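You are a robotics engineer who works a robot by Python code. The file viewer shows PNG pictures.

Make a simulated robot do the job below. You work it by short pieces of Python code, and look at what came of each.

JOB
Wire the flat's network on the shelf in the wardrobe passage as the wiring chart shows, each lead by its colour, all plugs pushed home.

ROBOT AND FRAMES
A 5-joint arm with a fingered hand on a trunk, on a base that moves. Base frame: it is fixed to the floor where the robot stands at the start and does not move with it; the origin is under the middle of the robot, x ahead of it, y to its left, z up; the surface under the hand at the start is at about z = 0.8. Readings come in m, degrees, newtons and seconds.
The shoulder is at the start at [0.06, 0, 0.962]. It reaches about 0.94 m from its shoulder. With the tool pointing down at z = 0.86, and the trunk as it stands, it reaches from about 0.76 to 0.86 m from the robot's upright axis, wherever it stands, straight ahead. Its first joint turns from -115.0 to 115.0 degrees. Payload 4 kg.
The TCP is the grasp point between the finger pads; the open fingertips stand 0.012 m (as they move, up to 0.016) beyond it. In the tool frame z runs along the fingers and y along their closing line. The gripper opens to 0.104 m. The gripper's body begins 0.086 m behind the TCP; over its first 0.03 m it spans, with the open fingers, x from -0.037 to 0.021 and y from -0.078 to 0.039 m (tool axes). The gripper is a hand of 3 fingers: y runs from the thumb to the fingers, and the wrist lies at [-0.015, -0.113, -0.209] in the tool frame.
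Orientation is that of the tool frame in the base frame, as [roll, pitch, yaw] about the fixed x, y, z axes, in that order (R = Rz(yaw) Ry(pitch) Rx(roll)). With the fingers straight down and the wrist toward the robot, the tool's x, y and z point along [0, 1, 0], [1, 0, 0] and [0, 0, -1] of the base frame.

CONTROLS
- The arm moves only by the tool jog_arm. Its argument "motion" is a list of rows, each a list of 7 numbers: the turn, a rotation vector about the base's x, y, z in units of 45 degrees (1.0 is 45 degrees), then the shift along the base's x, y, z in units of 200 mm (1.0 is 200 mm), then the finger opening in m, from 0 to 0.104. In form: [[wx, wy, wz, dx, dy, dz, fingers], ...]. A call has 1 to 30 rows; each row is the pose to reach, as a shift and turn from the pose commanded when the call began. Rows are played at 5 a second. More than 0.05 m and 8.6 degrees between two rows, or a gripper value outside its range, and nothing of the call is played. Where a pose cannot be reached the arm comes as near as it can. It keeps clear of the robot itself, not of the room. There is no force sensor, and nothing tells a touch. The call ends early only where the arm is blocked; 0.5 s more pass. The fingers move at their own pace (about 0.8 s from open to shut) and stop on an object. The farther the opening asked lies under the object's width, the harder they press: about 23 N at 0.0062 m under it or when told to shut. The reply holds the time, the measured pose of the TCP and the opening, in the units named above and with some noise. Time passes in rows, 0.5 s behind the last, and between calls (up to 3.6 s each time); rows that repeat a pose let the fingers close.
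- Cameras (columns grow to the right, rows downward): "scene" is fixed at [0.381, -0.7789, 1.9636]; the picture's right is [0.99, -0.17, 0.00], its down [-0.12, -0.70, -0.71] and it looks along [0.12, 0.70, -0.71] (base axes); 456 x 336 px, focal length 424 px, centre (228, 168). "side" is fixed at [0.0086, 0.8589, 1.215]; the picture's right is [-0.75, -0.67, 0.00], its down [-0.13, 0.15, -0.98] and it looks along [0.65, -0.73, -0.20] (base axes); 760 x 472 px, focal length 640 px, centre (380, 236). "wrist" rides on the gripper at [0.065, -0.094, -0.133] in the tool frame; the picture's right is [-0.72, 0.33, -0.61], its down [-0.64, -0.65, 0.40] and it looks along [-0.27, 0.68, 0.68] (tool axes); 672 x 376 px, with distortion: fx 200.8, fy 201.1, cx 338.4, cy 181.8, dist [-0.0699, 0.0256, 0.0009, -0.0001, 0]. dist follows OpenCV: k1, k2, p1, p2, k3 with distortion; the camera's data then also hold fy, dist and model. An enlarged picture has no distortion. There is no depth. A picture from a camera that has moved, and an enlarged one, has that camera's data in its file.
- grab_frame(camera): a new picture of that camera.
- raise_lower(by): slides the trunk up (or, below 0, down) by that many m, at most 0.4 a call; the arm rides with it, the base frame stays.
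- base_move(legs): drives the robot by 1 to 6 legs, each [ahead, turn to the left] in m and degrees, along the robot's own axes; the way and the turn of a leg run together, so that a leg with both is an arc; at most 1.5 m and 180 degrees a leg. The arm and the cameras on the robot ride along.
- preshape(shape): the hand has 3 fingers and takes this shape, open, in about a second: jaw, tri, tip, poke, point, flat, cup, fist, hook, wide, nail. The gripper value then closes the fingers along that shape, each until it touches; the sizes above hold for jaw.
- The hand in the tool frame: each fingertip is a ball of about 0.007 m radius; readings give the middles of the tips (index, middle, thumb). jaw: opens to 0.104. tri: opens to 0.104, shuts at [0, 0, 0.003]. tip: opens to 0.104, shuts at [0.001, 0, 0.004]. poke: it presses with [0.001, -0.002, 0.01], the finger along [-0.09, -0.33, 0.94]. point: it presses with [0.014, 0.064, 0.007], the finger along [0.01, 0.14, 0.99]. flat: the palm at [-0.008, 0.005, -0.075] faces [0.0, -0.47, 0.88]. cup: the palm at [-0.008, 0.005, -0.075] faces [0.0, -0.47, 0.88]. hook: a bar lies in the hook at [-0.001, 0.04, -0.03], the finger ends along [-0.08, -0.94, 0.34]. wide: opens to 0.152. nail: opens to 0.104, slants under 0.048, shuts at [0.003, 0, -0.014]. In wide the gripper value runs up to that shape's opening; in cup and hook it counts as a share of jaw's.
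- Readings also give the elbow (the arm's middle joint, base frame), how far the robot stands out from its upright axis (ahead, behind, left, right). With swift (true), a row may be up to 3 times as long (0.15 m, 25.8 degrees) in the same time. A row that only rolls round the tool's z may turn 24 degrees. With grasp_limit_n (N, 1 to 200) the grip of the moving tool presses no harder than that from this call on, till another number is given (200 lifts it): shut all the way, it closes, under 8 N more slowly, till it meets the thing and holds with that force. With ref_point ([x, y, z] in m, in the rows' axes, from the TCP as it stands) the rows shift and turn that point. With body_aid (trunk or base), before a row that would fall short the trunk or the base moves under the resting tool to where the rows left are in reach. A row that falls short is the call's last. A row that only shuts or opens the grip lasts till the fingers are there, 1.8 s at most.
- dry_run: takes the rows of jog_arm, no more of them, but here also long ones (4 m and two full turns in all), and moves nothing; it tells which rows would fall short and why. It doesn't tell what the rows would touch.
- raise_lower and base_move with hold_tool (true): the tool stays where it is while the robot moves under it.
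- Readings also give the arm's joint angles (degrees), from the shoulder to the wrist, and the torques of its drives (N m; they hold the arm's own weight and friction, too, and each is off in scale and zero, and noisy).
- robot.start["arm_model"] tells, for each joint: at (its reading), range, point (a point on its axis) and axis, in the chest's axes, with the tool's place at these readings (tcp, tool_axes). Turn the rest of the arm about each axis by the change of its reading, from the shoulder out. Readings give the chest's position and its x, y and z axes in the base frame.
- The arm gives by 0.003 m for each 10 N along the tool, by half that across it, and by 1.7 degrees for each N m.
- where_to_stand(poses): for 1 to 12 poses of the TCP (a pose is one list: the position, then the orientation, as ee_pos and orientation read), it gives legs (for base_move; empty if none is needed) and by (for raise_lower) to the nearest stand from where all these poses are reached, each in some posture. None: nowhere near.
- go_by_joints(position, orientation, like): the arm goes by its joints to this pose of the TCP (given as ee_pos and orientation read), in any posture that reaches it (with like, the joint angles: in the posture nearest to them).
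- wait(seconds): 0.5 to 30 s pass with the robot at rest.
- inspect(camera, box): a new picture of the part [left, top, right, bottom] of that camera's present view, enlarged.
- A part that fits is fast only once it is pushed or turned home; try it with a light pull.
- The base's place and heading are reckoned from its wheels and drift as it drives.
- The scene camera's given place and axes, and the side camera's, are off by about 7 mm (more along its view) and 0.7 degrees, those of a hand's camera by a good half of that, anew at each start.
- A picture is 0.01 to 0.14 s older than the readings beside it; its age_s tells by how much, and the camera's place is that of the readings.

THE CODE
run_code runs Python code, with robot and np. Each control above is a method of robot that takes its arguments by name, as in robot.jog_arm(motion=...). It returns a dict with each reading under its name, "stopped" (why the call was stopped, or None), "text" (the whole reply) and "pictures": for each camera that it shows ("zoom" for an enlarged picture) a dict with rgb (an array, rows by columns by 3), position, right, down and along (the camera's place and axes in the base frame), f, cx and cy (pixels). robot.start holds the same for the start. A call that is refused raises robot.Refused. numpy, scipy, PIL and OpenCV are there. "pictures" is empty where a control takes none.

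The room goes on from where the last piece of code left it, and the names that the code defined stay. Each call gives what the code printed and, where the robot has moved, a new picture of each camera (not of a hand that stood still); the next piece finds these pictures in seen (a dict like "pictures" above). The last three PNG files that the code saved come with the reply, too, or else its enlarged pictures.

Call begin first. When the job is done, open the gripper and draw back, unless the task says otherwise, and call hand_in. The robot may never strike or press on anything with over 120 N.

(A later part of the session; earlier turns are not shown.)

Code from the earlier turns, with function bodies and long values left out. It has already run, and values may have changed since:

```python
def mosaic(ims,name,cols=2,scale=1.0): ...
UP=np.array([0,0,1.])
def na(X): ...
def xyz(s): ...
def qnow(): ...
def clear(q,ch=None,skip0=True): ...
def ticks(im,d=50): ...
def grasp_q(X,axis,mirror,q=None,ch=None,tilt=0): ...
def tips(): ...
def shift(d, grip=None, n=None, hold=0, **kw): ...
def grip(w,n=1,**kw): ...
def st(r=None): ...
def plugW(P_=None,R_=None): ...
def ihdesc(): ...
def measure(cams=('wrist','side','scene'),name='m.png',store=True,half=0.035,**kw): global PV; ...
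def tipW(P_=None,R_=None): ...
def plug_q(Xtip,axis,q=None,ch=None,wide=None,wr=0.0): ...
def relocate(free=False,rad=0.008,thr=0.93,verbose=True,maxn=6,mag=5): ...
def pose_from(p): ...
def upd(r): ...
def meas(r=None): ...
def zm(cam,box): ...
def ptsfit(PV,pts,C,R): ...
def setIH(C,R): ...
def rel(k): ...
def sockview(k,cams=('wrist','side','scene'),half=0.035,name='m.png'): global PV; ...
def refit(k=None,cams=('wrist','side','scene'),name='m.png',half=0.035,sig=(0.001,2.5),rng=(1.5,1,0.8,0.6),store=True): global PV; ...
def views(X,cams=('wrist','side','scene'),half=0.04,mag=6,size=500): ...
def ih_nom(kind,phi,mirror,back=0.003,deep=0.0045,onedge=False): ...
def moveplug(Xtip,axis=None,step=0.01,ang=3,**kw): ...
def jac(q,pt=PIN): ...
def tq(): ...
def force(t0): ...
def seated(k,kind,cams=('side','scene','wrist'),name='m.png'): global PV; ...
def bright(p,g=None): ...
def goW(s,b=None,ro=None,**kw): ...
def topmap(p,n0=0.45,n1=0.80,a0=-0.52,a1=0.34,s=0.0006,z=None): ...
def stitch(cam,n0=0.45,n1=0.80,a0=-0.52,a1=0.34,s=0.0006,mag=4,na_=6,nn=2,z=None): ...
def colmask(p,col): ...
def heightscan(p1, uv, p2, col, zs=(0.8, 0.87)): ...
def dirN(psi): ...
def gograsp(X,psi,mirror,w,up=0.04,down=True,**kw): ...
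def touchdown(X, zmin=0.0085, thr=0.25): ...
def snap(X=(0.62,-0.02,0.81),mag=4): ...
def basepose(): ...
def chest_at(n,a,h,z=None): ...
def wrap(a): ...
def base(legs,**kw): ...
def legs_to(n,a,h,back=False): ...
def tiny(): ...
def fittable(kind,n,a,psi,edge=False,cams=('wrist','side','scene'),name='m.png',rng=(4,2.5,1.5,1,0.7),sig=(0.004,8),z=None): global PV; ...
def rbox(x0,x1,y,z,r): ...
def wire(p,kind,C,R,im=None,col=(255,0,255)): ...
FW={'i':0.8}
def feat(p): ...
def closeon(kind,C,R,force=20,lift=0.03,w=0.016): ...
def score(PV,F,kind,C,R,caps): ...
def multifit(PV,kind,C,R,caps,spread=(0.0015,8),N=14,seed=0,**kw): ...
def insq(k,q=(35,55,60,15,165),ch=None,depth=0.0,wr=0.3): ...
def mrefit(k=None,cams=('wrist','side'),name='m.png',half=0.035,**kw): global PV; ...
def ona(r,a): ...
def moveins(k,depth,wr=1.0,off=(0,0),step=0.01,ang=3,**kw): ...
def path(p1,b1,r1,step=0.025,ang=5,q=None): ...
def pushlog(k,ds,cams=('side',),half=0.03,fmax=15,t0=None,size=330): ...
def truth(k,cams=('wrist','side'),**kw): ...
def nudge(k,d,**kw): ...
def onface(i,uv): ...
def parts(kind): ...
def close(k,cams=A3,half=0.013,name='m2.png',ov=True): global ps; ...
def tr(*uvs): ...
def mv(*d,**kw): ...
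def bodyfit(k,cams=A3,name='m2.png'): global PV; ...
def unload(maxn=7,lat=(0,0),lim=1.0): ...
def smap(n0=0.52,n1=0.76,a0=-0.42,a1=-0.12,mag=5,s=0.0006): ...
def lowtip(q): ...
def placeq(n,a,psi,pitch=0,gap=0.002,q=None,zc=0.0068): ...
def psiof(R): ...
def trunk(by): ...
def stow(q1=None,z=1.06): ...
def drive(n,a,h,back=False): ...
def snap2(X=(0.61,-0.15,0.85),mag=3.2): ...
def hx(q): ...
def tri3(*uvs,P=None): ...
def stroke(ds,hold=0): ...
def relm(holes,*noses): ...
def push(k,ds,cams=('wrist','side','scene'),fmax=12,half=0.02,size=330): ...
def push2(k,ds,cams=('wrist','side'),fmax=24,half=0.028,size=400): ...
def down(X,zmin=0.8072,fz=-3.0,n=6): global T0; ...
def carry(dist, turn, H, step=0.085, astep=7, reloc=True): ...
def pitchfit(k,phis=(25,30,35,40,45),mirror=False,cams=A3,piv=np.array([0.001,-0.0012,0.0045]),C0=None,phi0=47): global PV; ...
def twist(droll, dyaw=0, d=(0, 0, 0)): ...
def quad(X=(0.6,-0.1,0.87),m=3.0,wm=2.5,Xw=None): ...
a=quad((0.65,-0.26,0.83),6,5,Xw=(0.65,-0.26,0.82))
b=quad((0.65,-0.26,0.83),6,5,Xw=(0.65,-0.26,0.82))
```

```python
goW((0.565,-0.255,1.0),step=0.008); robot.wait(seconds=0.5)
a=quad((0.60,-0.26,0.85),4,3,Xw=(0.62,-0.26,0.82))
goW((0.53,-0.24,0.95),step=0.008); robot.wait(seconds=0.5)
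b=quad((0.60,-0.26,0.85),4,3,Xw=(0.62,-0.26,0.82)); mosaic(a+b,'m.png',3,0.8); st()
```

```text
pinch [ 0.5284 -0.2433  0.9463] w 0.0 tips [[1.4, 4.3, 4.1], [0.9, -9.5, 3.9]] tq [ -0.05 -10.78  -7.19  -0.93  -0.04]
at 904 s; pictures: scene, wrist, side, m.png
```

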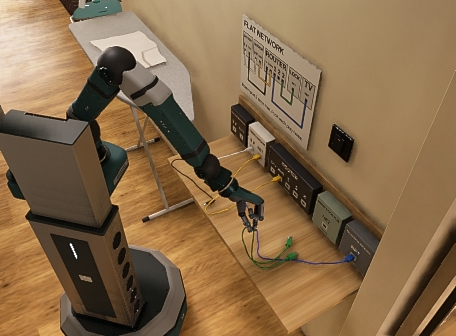

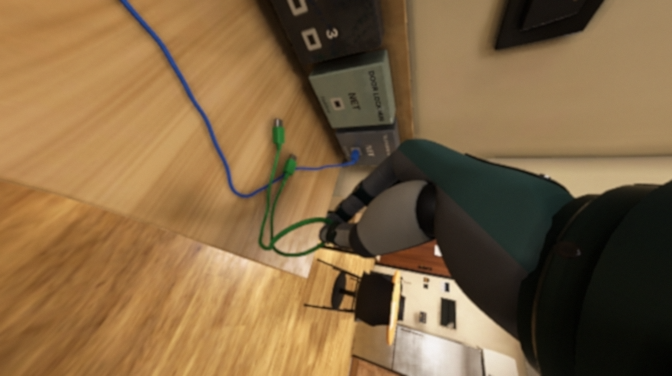

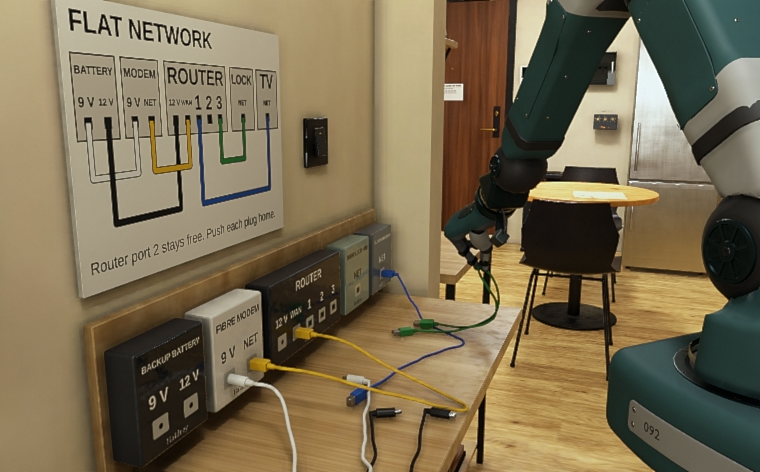

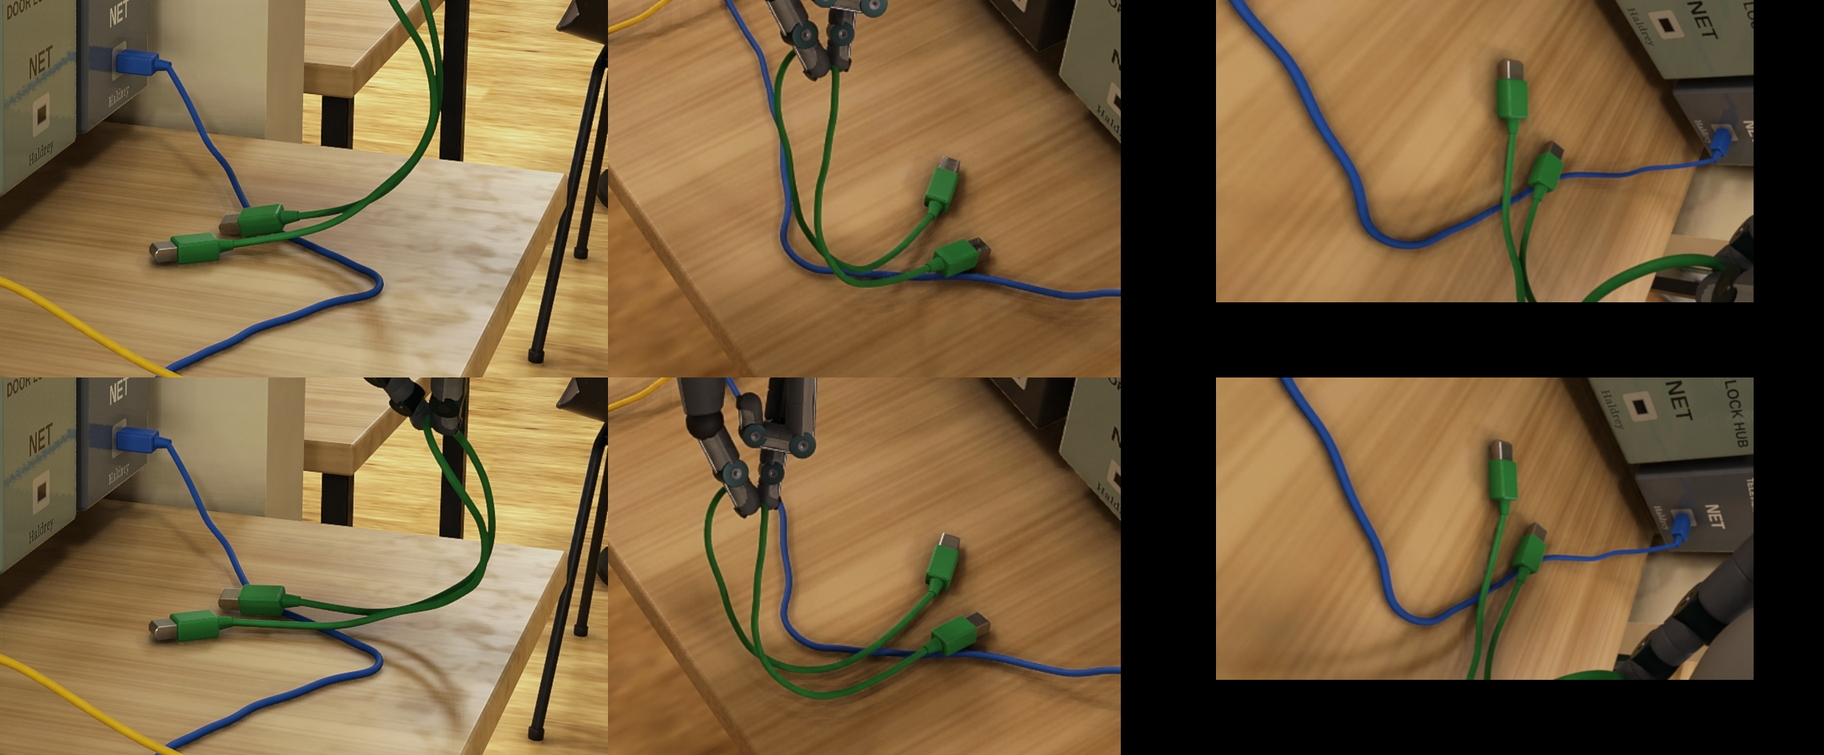

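```python
goW((0.47,-0.28,0.89),step=0.008); robot.wait(seconds=0.5)
a=quad((0.58,-0.28,0.84),3.6,2,Xw=(0.6,-0.28,0.82))
goW((0.48,-0.34,0.85),step=0.008); robot.wait(seconds=0.5)
b=quad((0.58,-0.28,0.84),3.6,2,Xw=(0.6,-0.28,0.82)); mosaic(a+b,'m.png',3,0.8); st(); print(qnow(),clear(qnow()))
```

```text
pinch [ 0.4783 -0.3417  0.8485] w 0.0 tips [[1.4, 4.3, 4.1], [0.9, -9.5, 3.9]] tq [ -0.06 -13.55  -6.21  -0.91   0.08] 
[108.2  47.2 100.5 -16.4 -49. ] (np.float64(0.0689), 'h1', 'shelf')
at 910 s; pictures: scene, wrist, side, m.png
```

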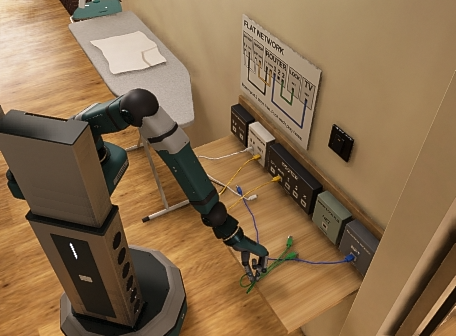

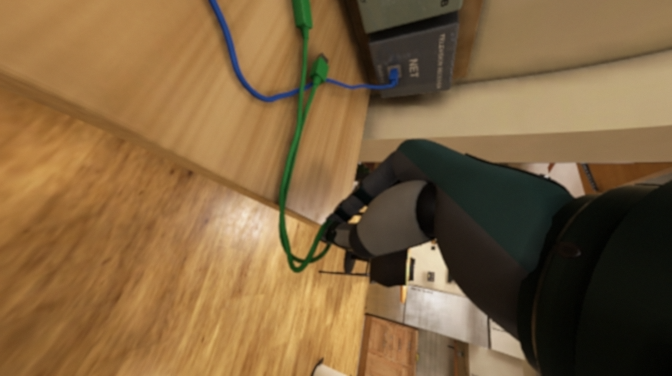

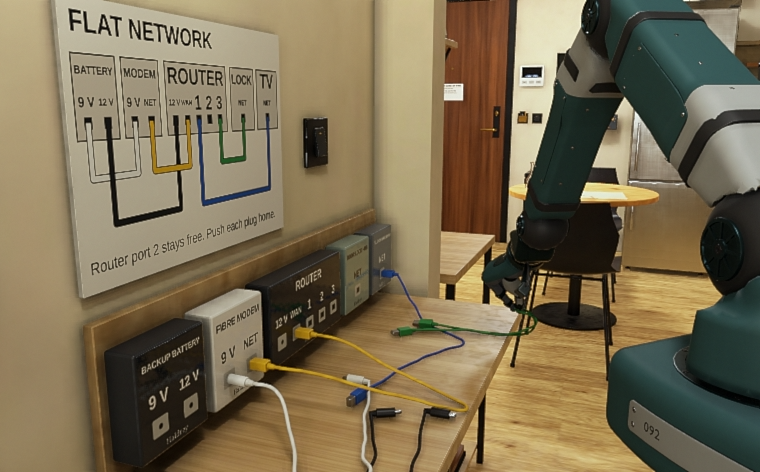

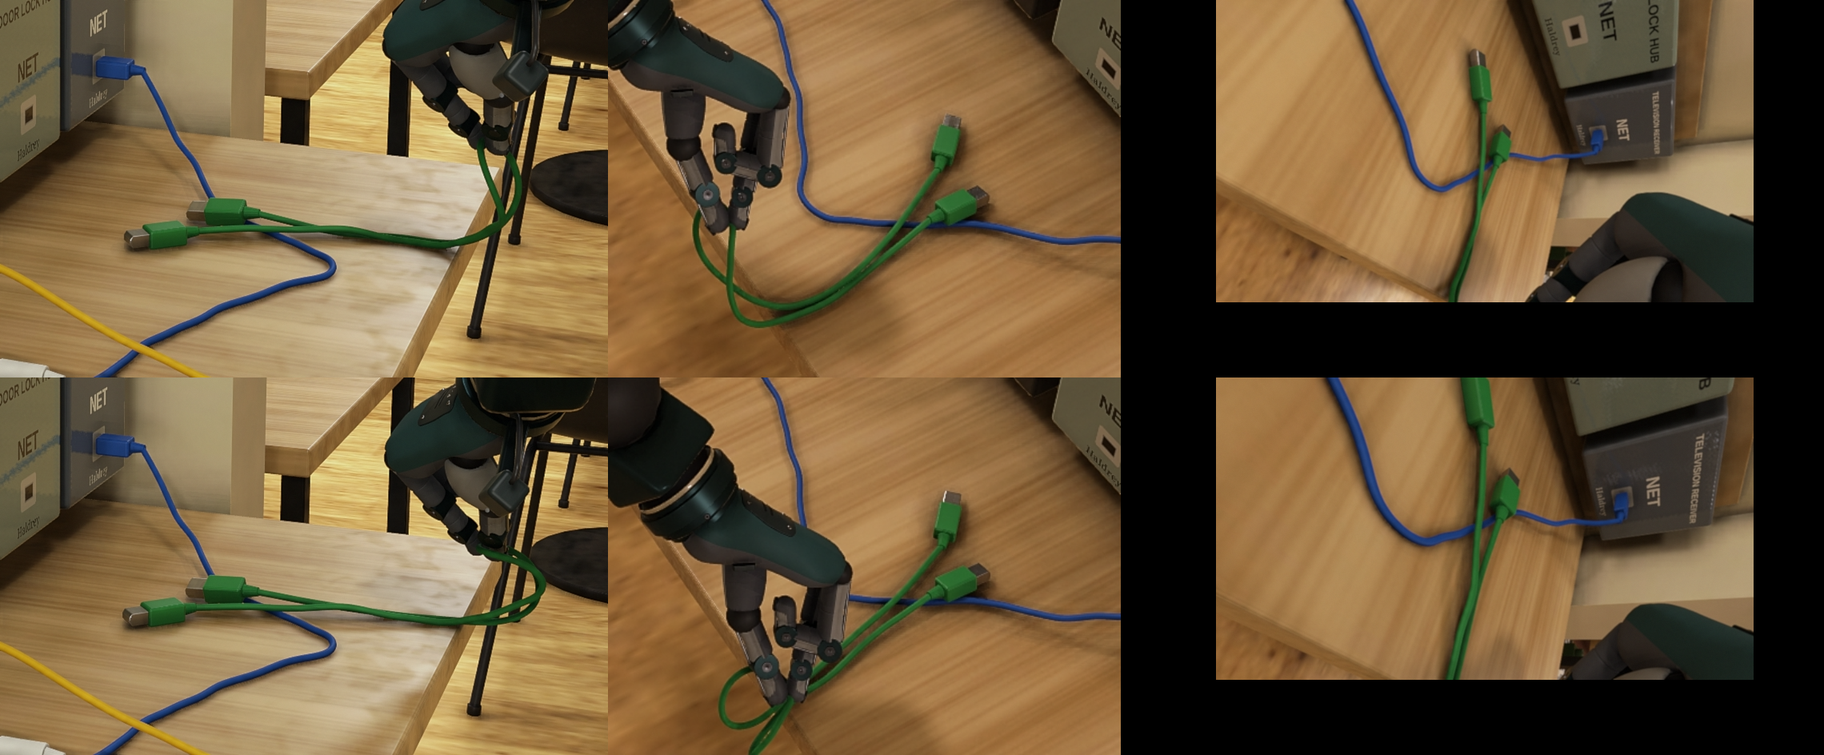

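```python
goW((0.49,-0.29,0.90),45,-35,step=0.01)
goW((0.51,-0.21,0.92),50,-10,step=0.01); robot.wait(seconds=0.5)
a=quad((0.58,-0.24,0.84),3.6,2,Xw=(0.6,-0.26,0.82))
goW((0.53,-0.14,0.89),55,15,step=0.01); robot.wait(seconds=0.5)
b=quad((0.58,-0.24,0.84),3.6,2,Xw=(0.6,-0.26,0.82)); mosaic(a+b,'m.png',3,0.8); st(); print(qnow(),clear(qnow()))
```

```text
pinch [ 0.5284 -0.1398  0.8853] w 0.0 tips [[1.4, 4.3, 4.1], [0.9, -9.5, 3.9]] tq [ -0.5  -10.52  -5.99  -0.74  -0.06] 
[ 97.5  28.3 122.2  -5.4  14.9] (np.float64(0.1115), 'h1', 'shelf')
at 917 s; pictures: scene, wrist, side, m.png
```

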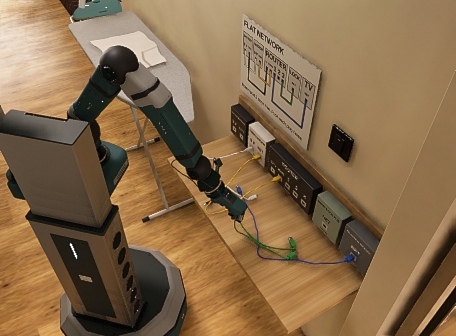

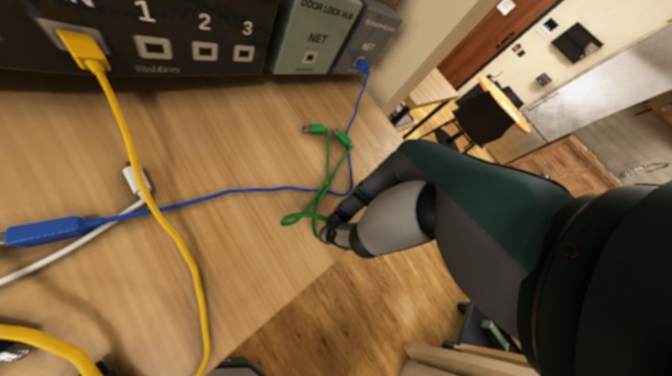

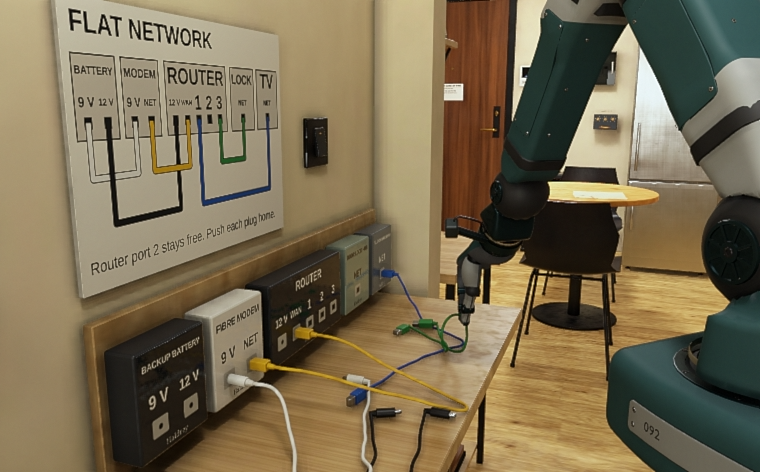

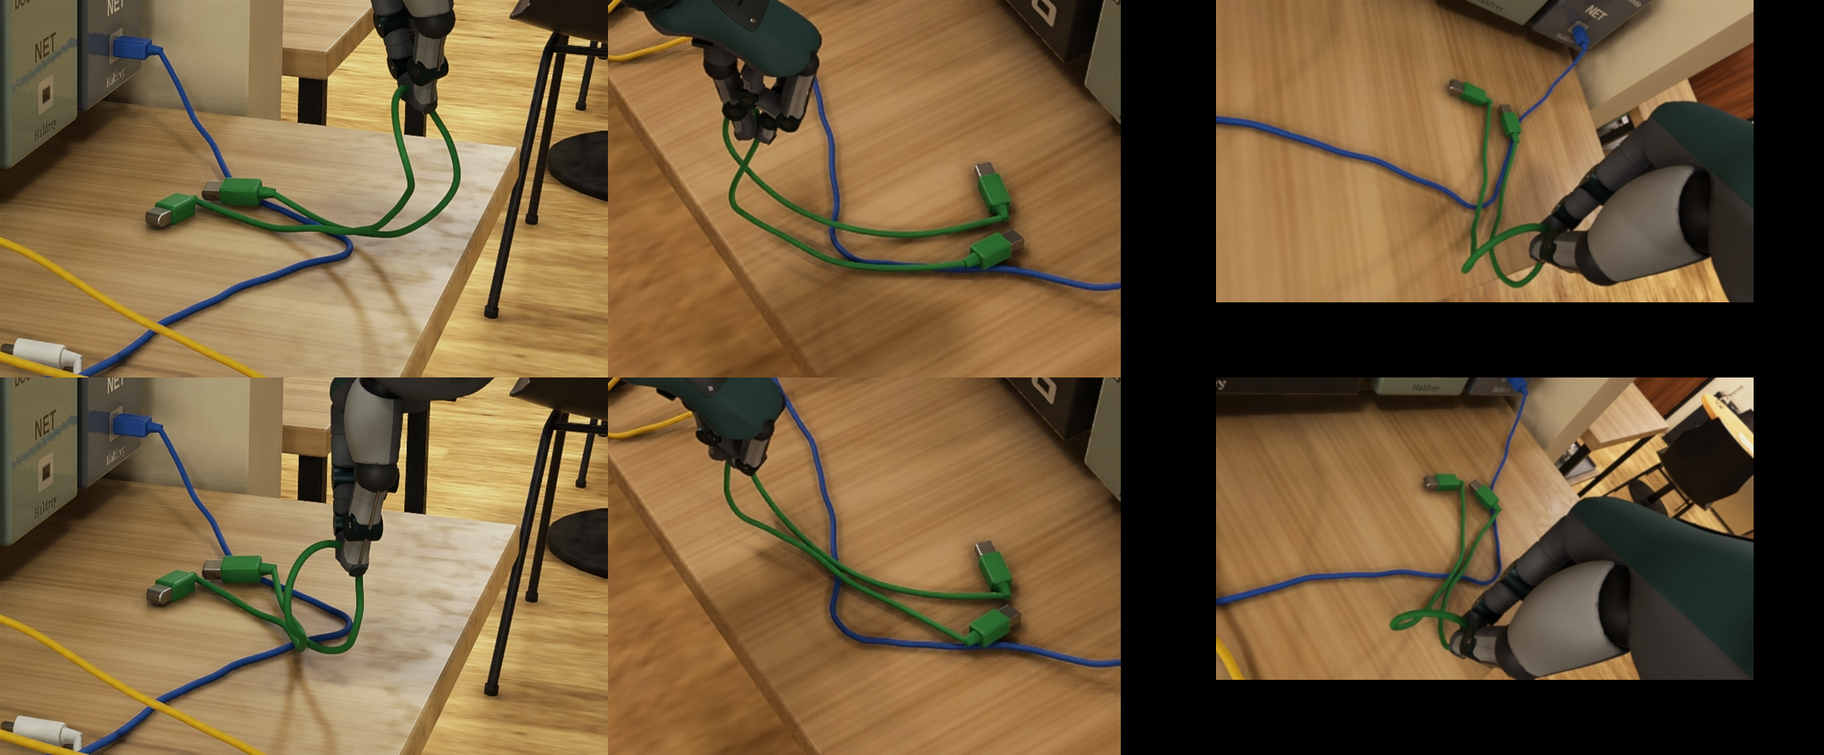

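```python
goW((0.50,-0.105,0.88),55,25,step=0.008); robot.wait(seconds=0.5)
a=quad((0.60,-0.24,0.83),4.5,3,Xw=(0.63,-0.26,0.81))
goW((0.485,-0.085,0.875),55,25,step=0.006); robot.wait(seconds=0.5)
b=quad((0.60,-0.24,0.83),4.5,3,Xw=(0.63,-0.26,0.81)); mosaic(a+b,'m.png',3,0.8); st(); print(qnow(),clear(qnow()))
```

```text
pinch [ 0.4862 -0.0831  0.8699] w 0.0 tips [[1.4, 4.3, 4.1], [0.9, -9.5, 3.9]] tq [ 0.2  -9.14 -4.42 -0.81 -0.01] 
[ 97.9  23.9 136.8 -15.6  25.2] (np.float64(0.0945), 'h1', 'shelf')
at 921 s; pictures: scene, wrist, side, m.png
```

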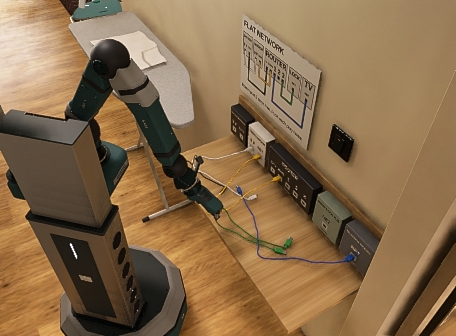

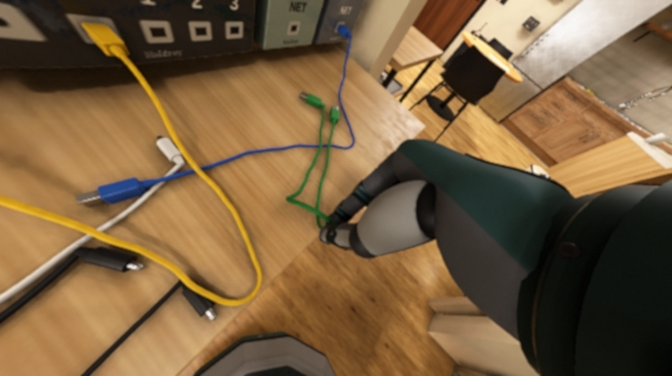

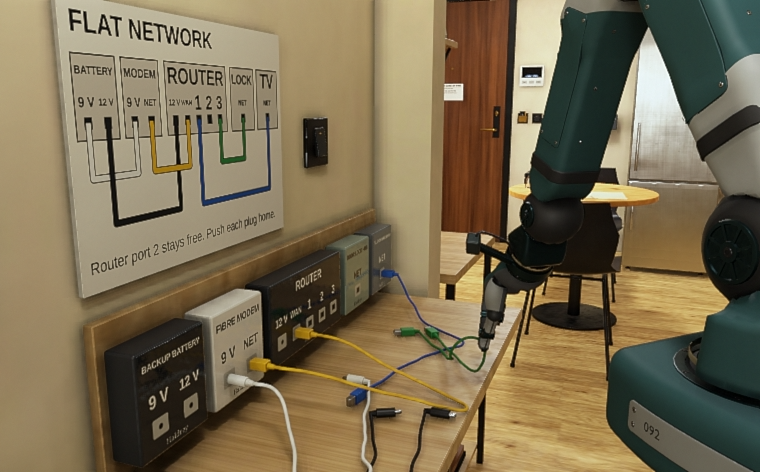

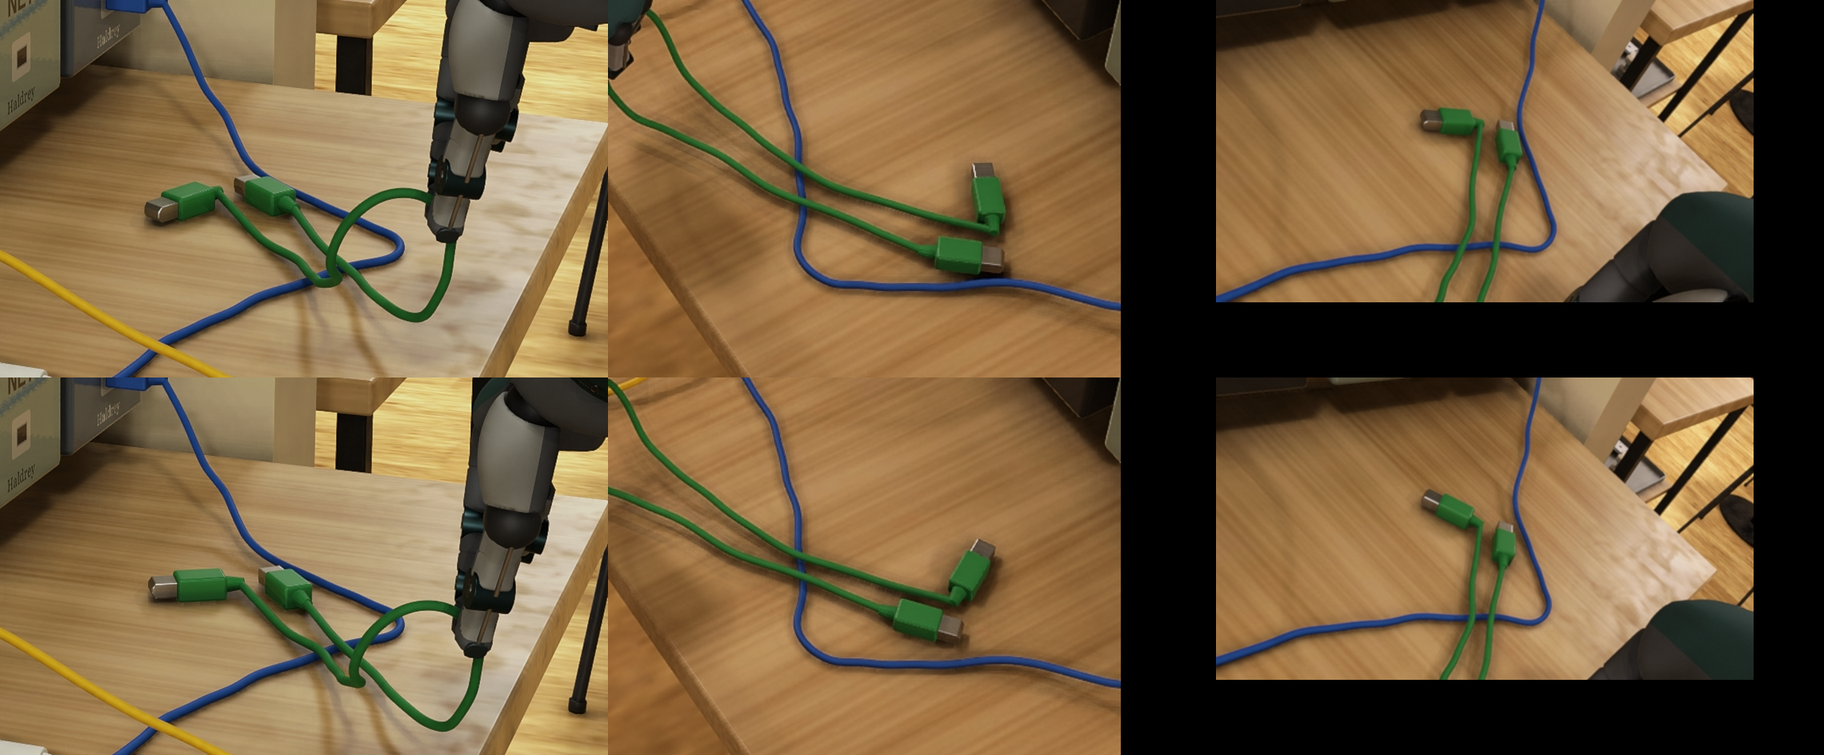

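```python
goW((0.505,-0.068,0.855),55,25,step=0.006)
goW((0.518,-0.062,0.835),55,25,step=0.006); robot.wait(seconds=0.5)
a=quad((0.57,-0.16,0.83),4,1.6,Xw=(0.60,-0.2,0.81))
grip(0.012,3); grip(0.026,2); shift(UP*0.06,n=5); robot.wait(seconds=0.5)
b=quad((0.57,-0.16,0.83),4,1.6,Xw=(0.60,-0.2,0.81)); mosaic(a+b,'m.png',3,0.8); st(); print(qnow(),clear(qnow()))
```

```text
pinch [ 0.5186 -0.0617  0.8927] w 0.0278 tips [[-0.6, 20.2, 3.5], [-1.0, -21.1, 2.9]] tq [-0.58 -8.19 -5.51 -0.65 -0.01] 
[ 93.   20.6 135.7 -11.6  25.2] (np.float64(0.1176), 'h1', 'shelf')
at 929 s; pictures: scene, wrist, side, m.png
```

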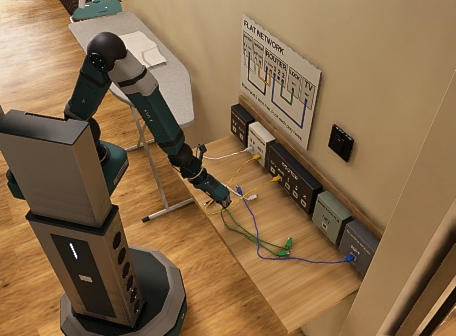

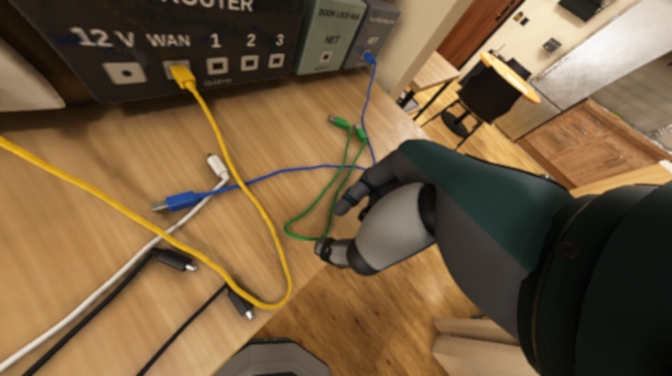

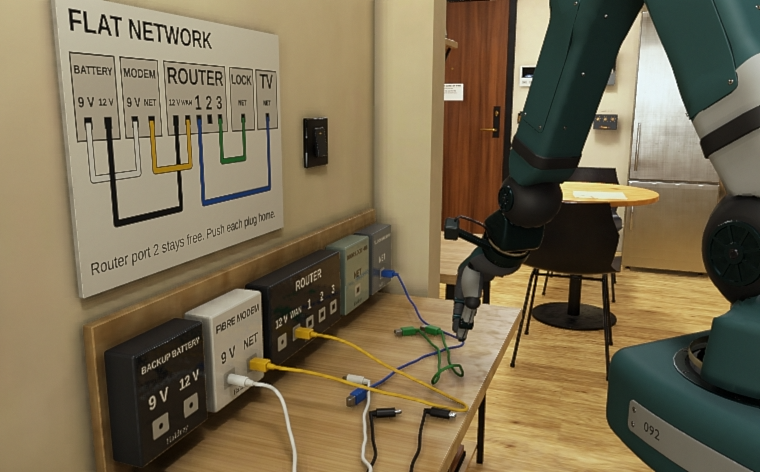

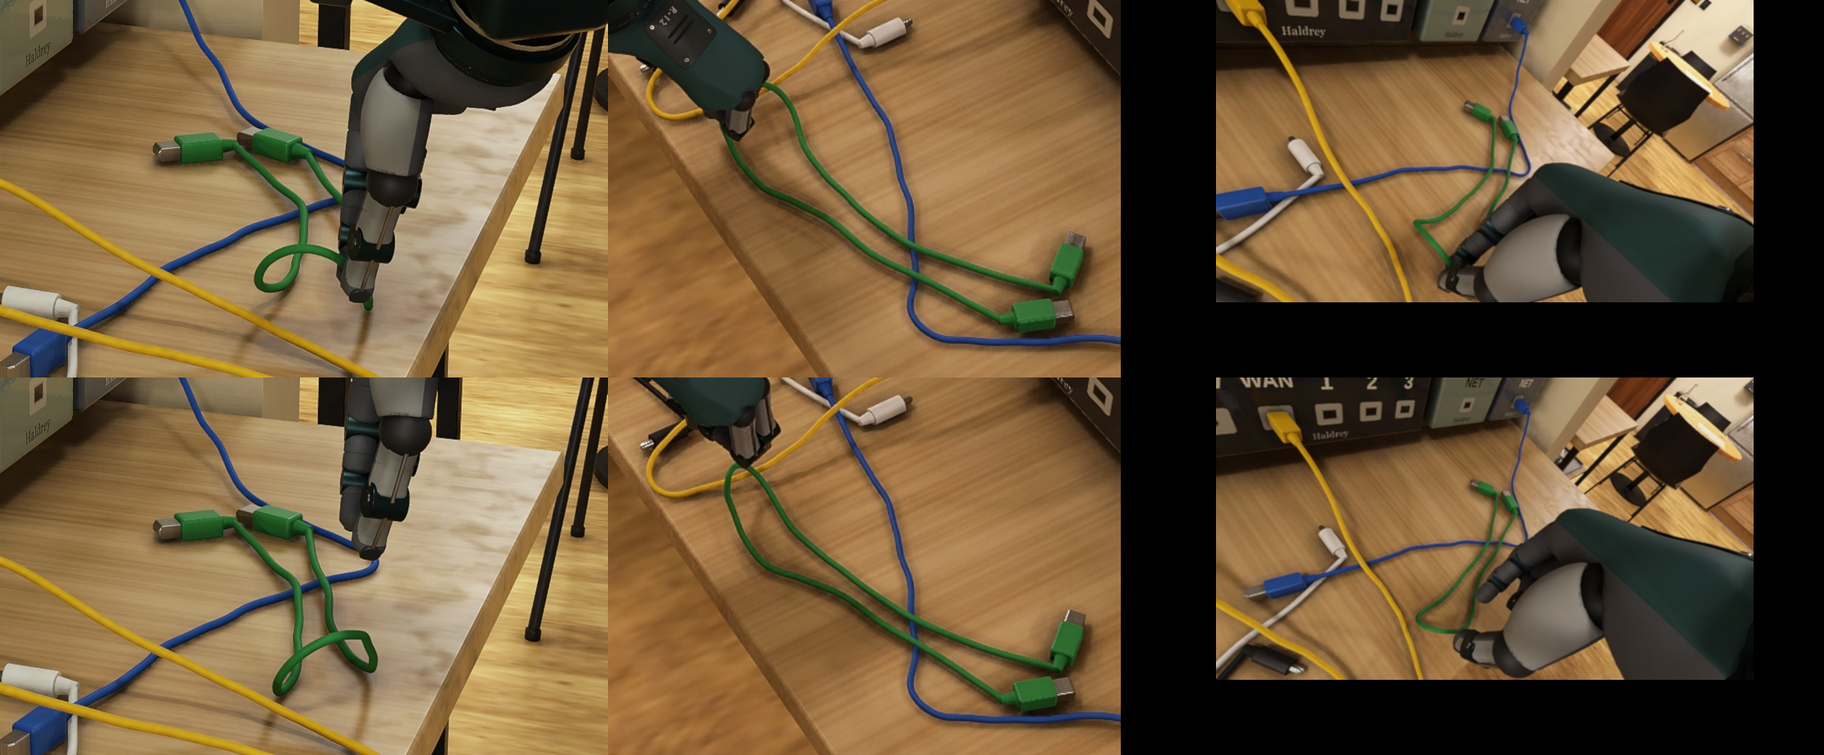

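```python
goW((0.56,-0.15,0.93),60,10,step=0.015); relocate(thr=0.86)
FW['i']=0.5
C1,R1_=fittable('net',0.652,-0.252,25,name='m.png',sig=(0.008,12))
C2,R2_=fittable('net',0.612,-0.277,-30,name='m2.png',sig=(0.008,12))
ih_nom('net',45,False)
for b in[(0.23,0.37,20),(0.24,0.36,20),(0.23,0.39,10),(0.24,0.34,0),(0.24,0.38,0)]:
  for z in(1.11,1.0):
    ch=chest_at(*b,z); q,eu,e=insq('R3',(b[2]+47,55,60,15,50),ch); qg,phi,e2=grasp_q(C1,R1_[:,0],False,q,ch)
    print(b,z,q.round(0),eu,round(e,2),clear(q,ch),'| grasp',qg.round(0),round(phi,1),round(e2,2))
```

```text
reloc ['R1', 'R2', 'R3', 'LK'] d(n,a,z) mm [ 0.1 -1.4  0.1] rot [ 0.   -0.01  0.05] res mm 0.05
n,a,z [ 0.6538 -0.2518  0.8084] psi 29.6 pitch 3.9 roll 19.2
n,a,z [ 0.6117 -0.2777  0.8052] psi -26.1 pitch 0.8 roll 20.8
(0.23, 0.37, 20) 1.11 [ 74.  57.  90. -30.  50.] [-10.5   1.2  -3. ] 0.23 (np.float64(0.0457), 'h1', 'dev') | grasp [81. 66. 62. 15. -1.] -0.8 0.0
(0.23, 0.37, 20) 1.0 [ 74.  43.  94. -20.  50.] [-10.5   1.2  -3. ] 0.23 (np.float64(0.0457), 'h1', 'dev') | grasp [81. 55. 64. 24. -1.] -0.8 0.0
(0.24, 0.36, 20) 1.11 [ 75.  55.  94. -32.  50.] [-10.7   1.3  -3.1] 0.24 (np.float64(0.0457), 'h1', 'dev') | grasp [82. 64. 67. 12. -2.] -1.0 0.0
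(0.24, 0.36, 20) 1.0 [ 75.  42.  97. -22.  50.] [-10.7   1.3  -3.1] 0.24 (np.float64(0.0457), 'h1', 'dev') | grasp [82. 53. 69. 22. -2.] -1.0 0.0
(0.23, 0.39, 10) 1.11 [ 65.  58.  89. -30.  49.] [-11.3   1.4  -3.4] 0.25 (np.float64(0.0457), 'h1', 'dev') | grasp [72. 68. 59. 16. -2.] -1.2 0.0
(0.23, 0.39, 10) 1.0 [ 65.  44.  93. -20.  49.] [-11.3   1.4  -3.4] 0.25 (np.float64(0.0457), 'h1', 'dev') | grasp [72. 57. 61. 25. -2.] -1.2 0.0
(0.24, 0.34, 0) 1.11 [ 53.  52. 101. -35.  51.] [-8.6  1.  -2.3] 0.18 (np.float64(0.0457), 'h1', 'dev') | grasp [60. 58. 79.  6. -0.] -0.1 0.0
(0.24, 0.34, 0) 1.0 [ 53.  37. 105. -23.  51.] [-8.5  1.  -2.3] 0.18 (np.float64(0.0457), 'h1', 'dev') | grasp [60. 46. 81. 16. -0.] -0.1 0.0
(0.24, 0.38, 0) 1.11 [ 55.  55.  95. -33.  49.] [-11.    1.3  -3.2] 0.25 (np.float64(0.0457), 'h1', 'dev') | grasp [62. 63. 68. 12. -2.] -1.2 0.0
(0.24, 0.38, 0) 1.0 [ 55.  41.  98. -23.  49.] [-11.    1.3  -3.2] 0.25 (np.float64(0.0457), 'h1', 'dev') | grasp [62. 52. 70. 21. -2.] -1.2 0.0
at 931 s; pictures: scene, wrist, side, m.png, m2.png
```

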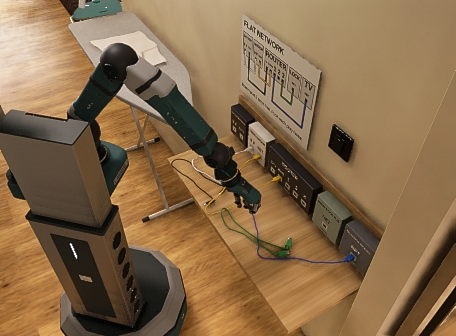

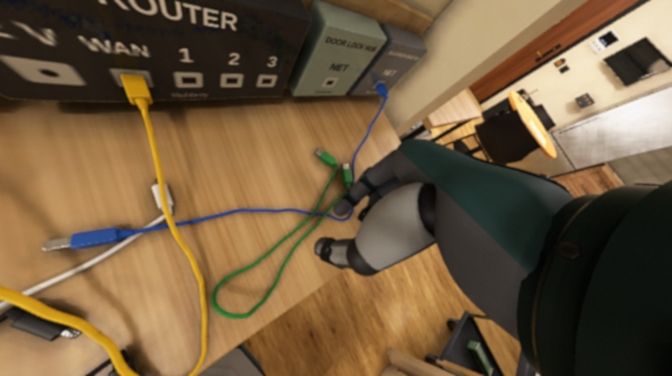

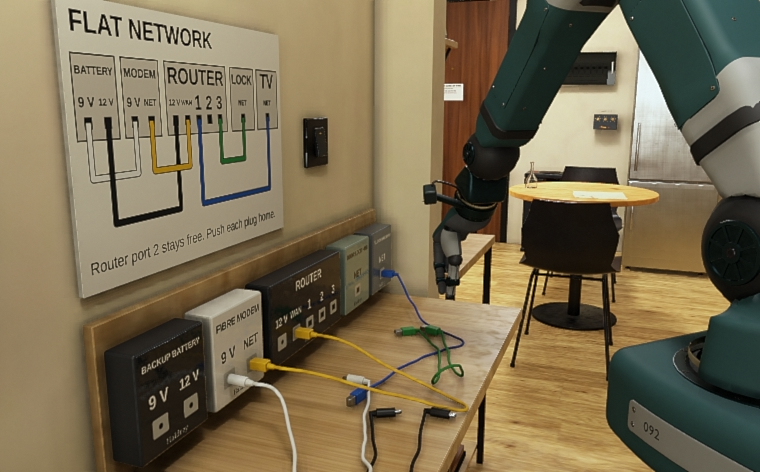

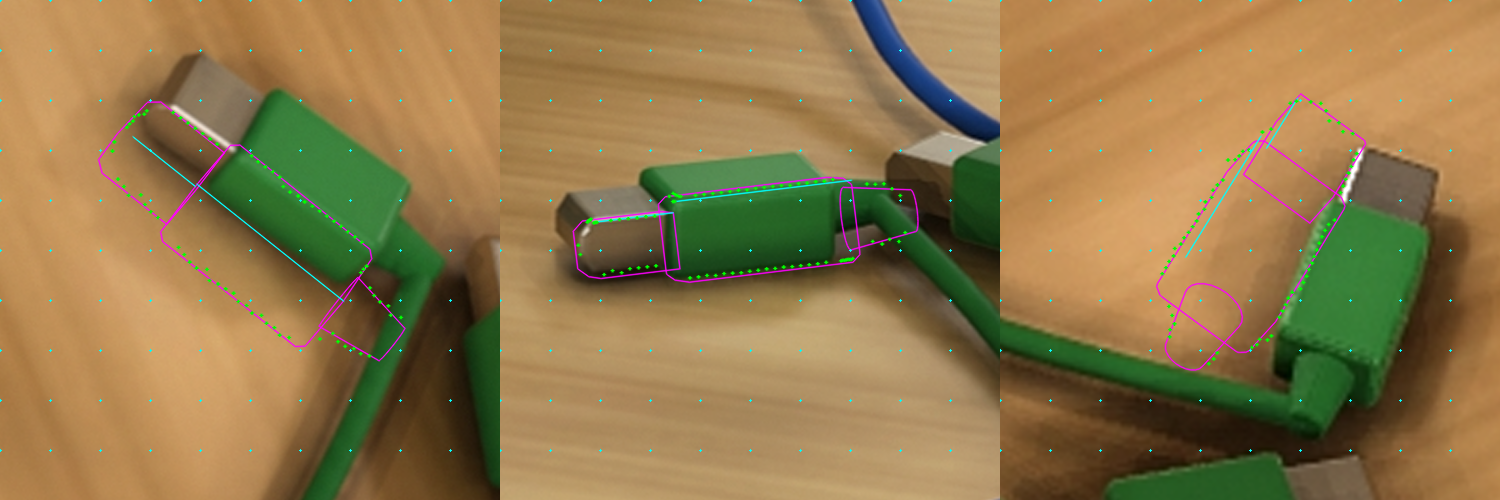

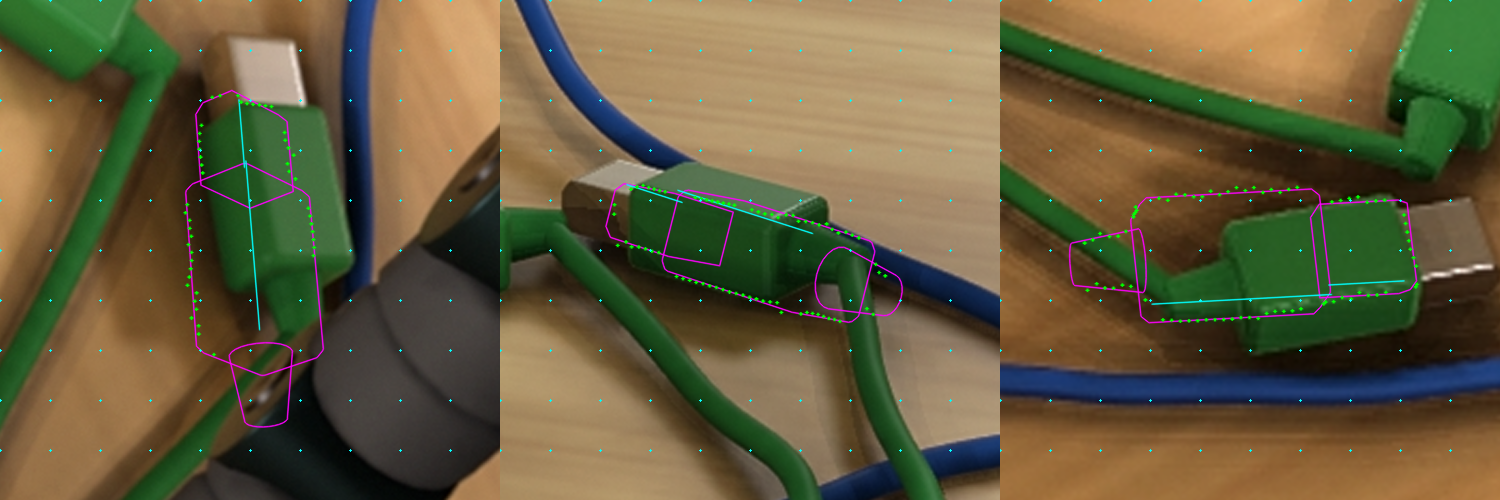

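```python
C1,R1_=fittable('net',0.662,-0.268,25,name='m.png',sig=(0.004,8))
C2,R2_=fittable('net',0.623,-0.291,-25,name='m2.png',sig=(0.004,8))
ih_nom('net',45,False); n0,a0,h0=basepose()
for d in(0.06,0.08,0.1,0.12):
    b=(n0+d*np.cos(np.radians(h0)),a0+d*np.sin(np.radians(h0)),h0)
    ch=chest_at(*b); q,eu,e=insq('R3',(b[2]+47,55,60,15,50),ch); qg,phi,e2=grasp_q(C1,R1_[:,0],False,q,ch)
    print(d,np.round(b,3),q.round(0),eu,round(e,2),clear(q,ch),'| grasp',qg.round(0),round(phi,1),round(e2,2))
```

```text
n,a,z [ 0.6619 -0.2655  0.8048] psi 38.4 pitch -0.3 roll -1.6
n,a,z [ 0.6207 -0.2907  0.8032] psi -31.2 pitch 4.8 roll -2.0
0.06 [ 0.193  0.242 45.956] [ 92.  51.  98. -24.  60.] [ 1.1 -0.1  0.2] 0.02 (np.float64(0.0454), 'h1', 'dev') | grasp [99. 60. 76.  7. -2.] -1.4 0.0
0.08 [ 0.206  0.256 45.956] [ 94.  52.  98. -26.  58.] [-1.2  0.1 -0.2] 0.02 (np.float64(0.0455), 'h1', 'dev') | grasp [101.  60.  75.   7.  -4.] -2.5 0.0
0.1 [ 0.22   0.27  45.956] [ 95.  52.  99. -29.  56.] [-3.4  0.4 -0.8] 0.06 (np.float64(0.0456), 'h1', 'dev') | grasp [102.  61.  74.   8.  -6.] -3.6 0.0
0.12 [ 0.234  0.285 45.956] [ 97.  52.  99. -31.  54.] [-5.7  0.6 -1.4] 0.11 (np.float64(0.0456), 'h1', 'dev') | grasp [104.  61.  73.   9.  -8.] -4.8 0.0
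at 931 s; pictures: m.png, m2.png
```

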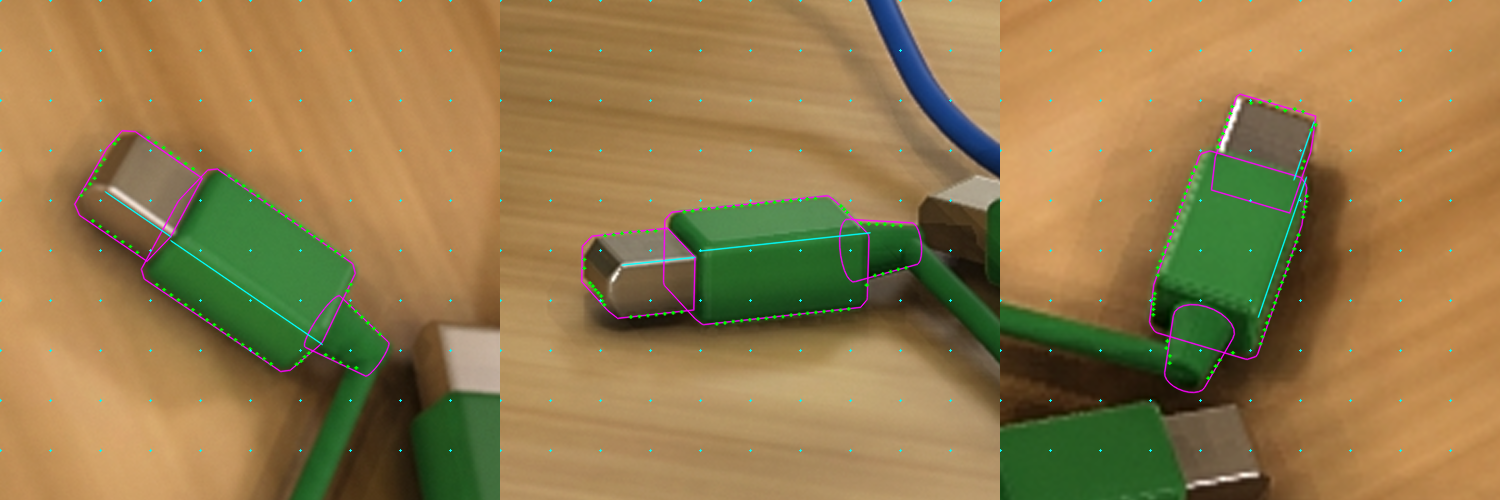

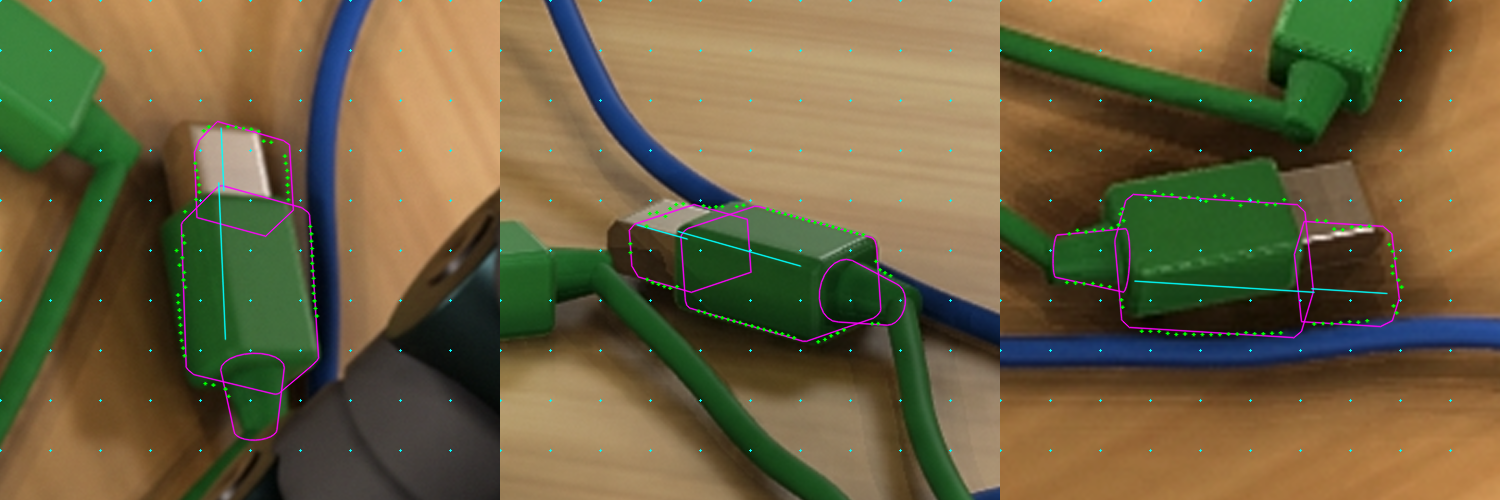

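```python
goW((0.55,-0.22,0.94),60,5,step=0.02)
base([[0.07,0]]); relocate(thr=0.86,free=True,rad=0.02,mag=3.5); relocate(thr=0.86)
C1,R1_=fittable('net',0.6619,-0.2655,38.4)
X=C1+R1_[:,0]*0.001; X[2]=0.8075
for psi in(0,-3,-6,-9):
    print(psi,grasp_q(xyz((0.675,-0.25,0.8075)),dirN(psi),False,np.array([95,55,90,-20,50.]))[1:])
gograsp(X,psiof(R1_),False,0.026)
ps=views(X,half=0.035); mosaic([ticks(p['rgb']) for p in ps],'m2.png',3); st()
```

```text
base [ 0.2    0.25  45.887] dt 1.3  []
reloc ['R1', 'R2', 'R3', 'LK'] d(n,a,z) mm [1.  0.9 0.4] rot [ 0.07  0.01 -0.07] res mm 0.02
reloc ['R1', 'R2', 'R3', 'LK'] d(n,a,z) mm [-0.   0.  -0.1] rot [-0.  0. -0.] res mm 0.03
n,a,z [ 0.6618 -0.2656  0.8048] psi 38.4 pitch -0.2 roll -1.0
0 (np.float64(32.02332055089898), np.float64(7.513468057432131e-12))
-3 (np.float64(36.15210135052695), np.float64(2.5620065595692596e-13))
-6 (np.float64(40.91583693294671), np.float64(5.97443014689406e-13))
-9 (np.float64(46.59884891532232), np.float64(3.9873927396686975e-13))
q [99.9 59.6 76.   7.4 -3.3] phi -2.1 err 0.00 (np.float64(0.0369), 'h1', 'shelf')
pinch [ 0.6641 -0.2659  0.8204] w 0.0278 tips [[-0.6, 20.2, 3.5], [-1.0, -21.1, 2.9]] tq [  0.29 -15.92  -7.94  -0.78   0.  ]
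at 936 s; pictures: scene, wrist, side, m.png, m2.png
```

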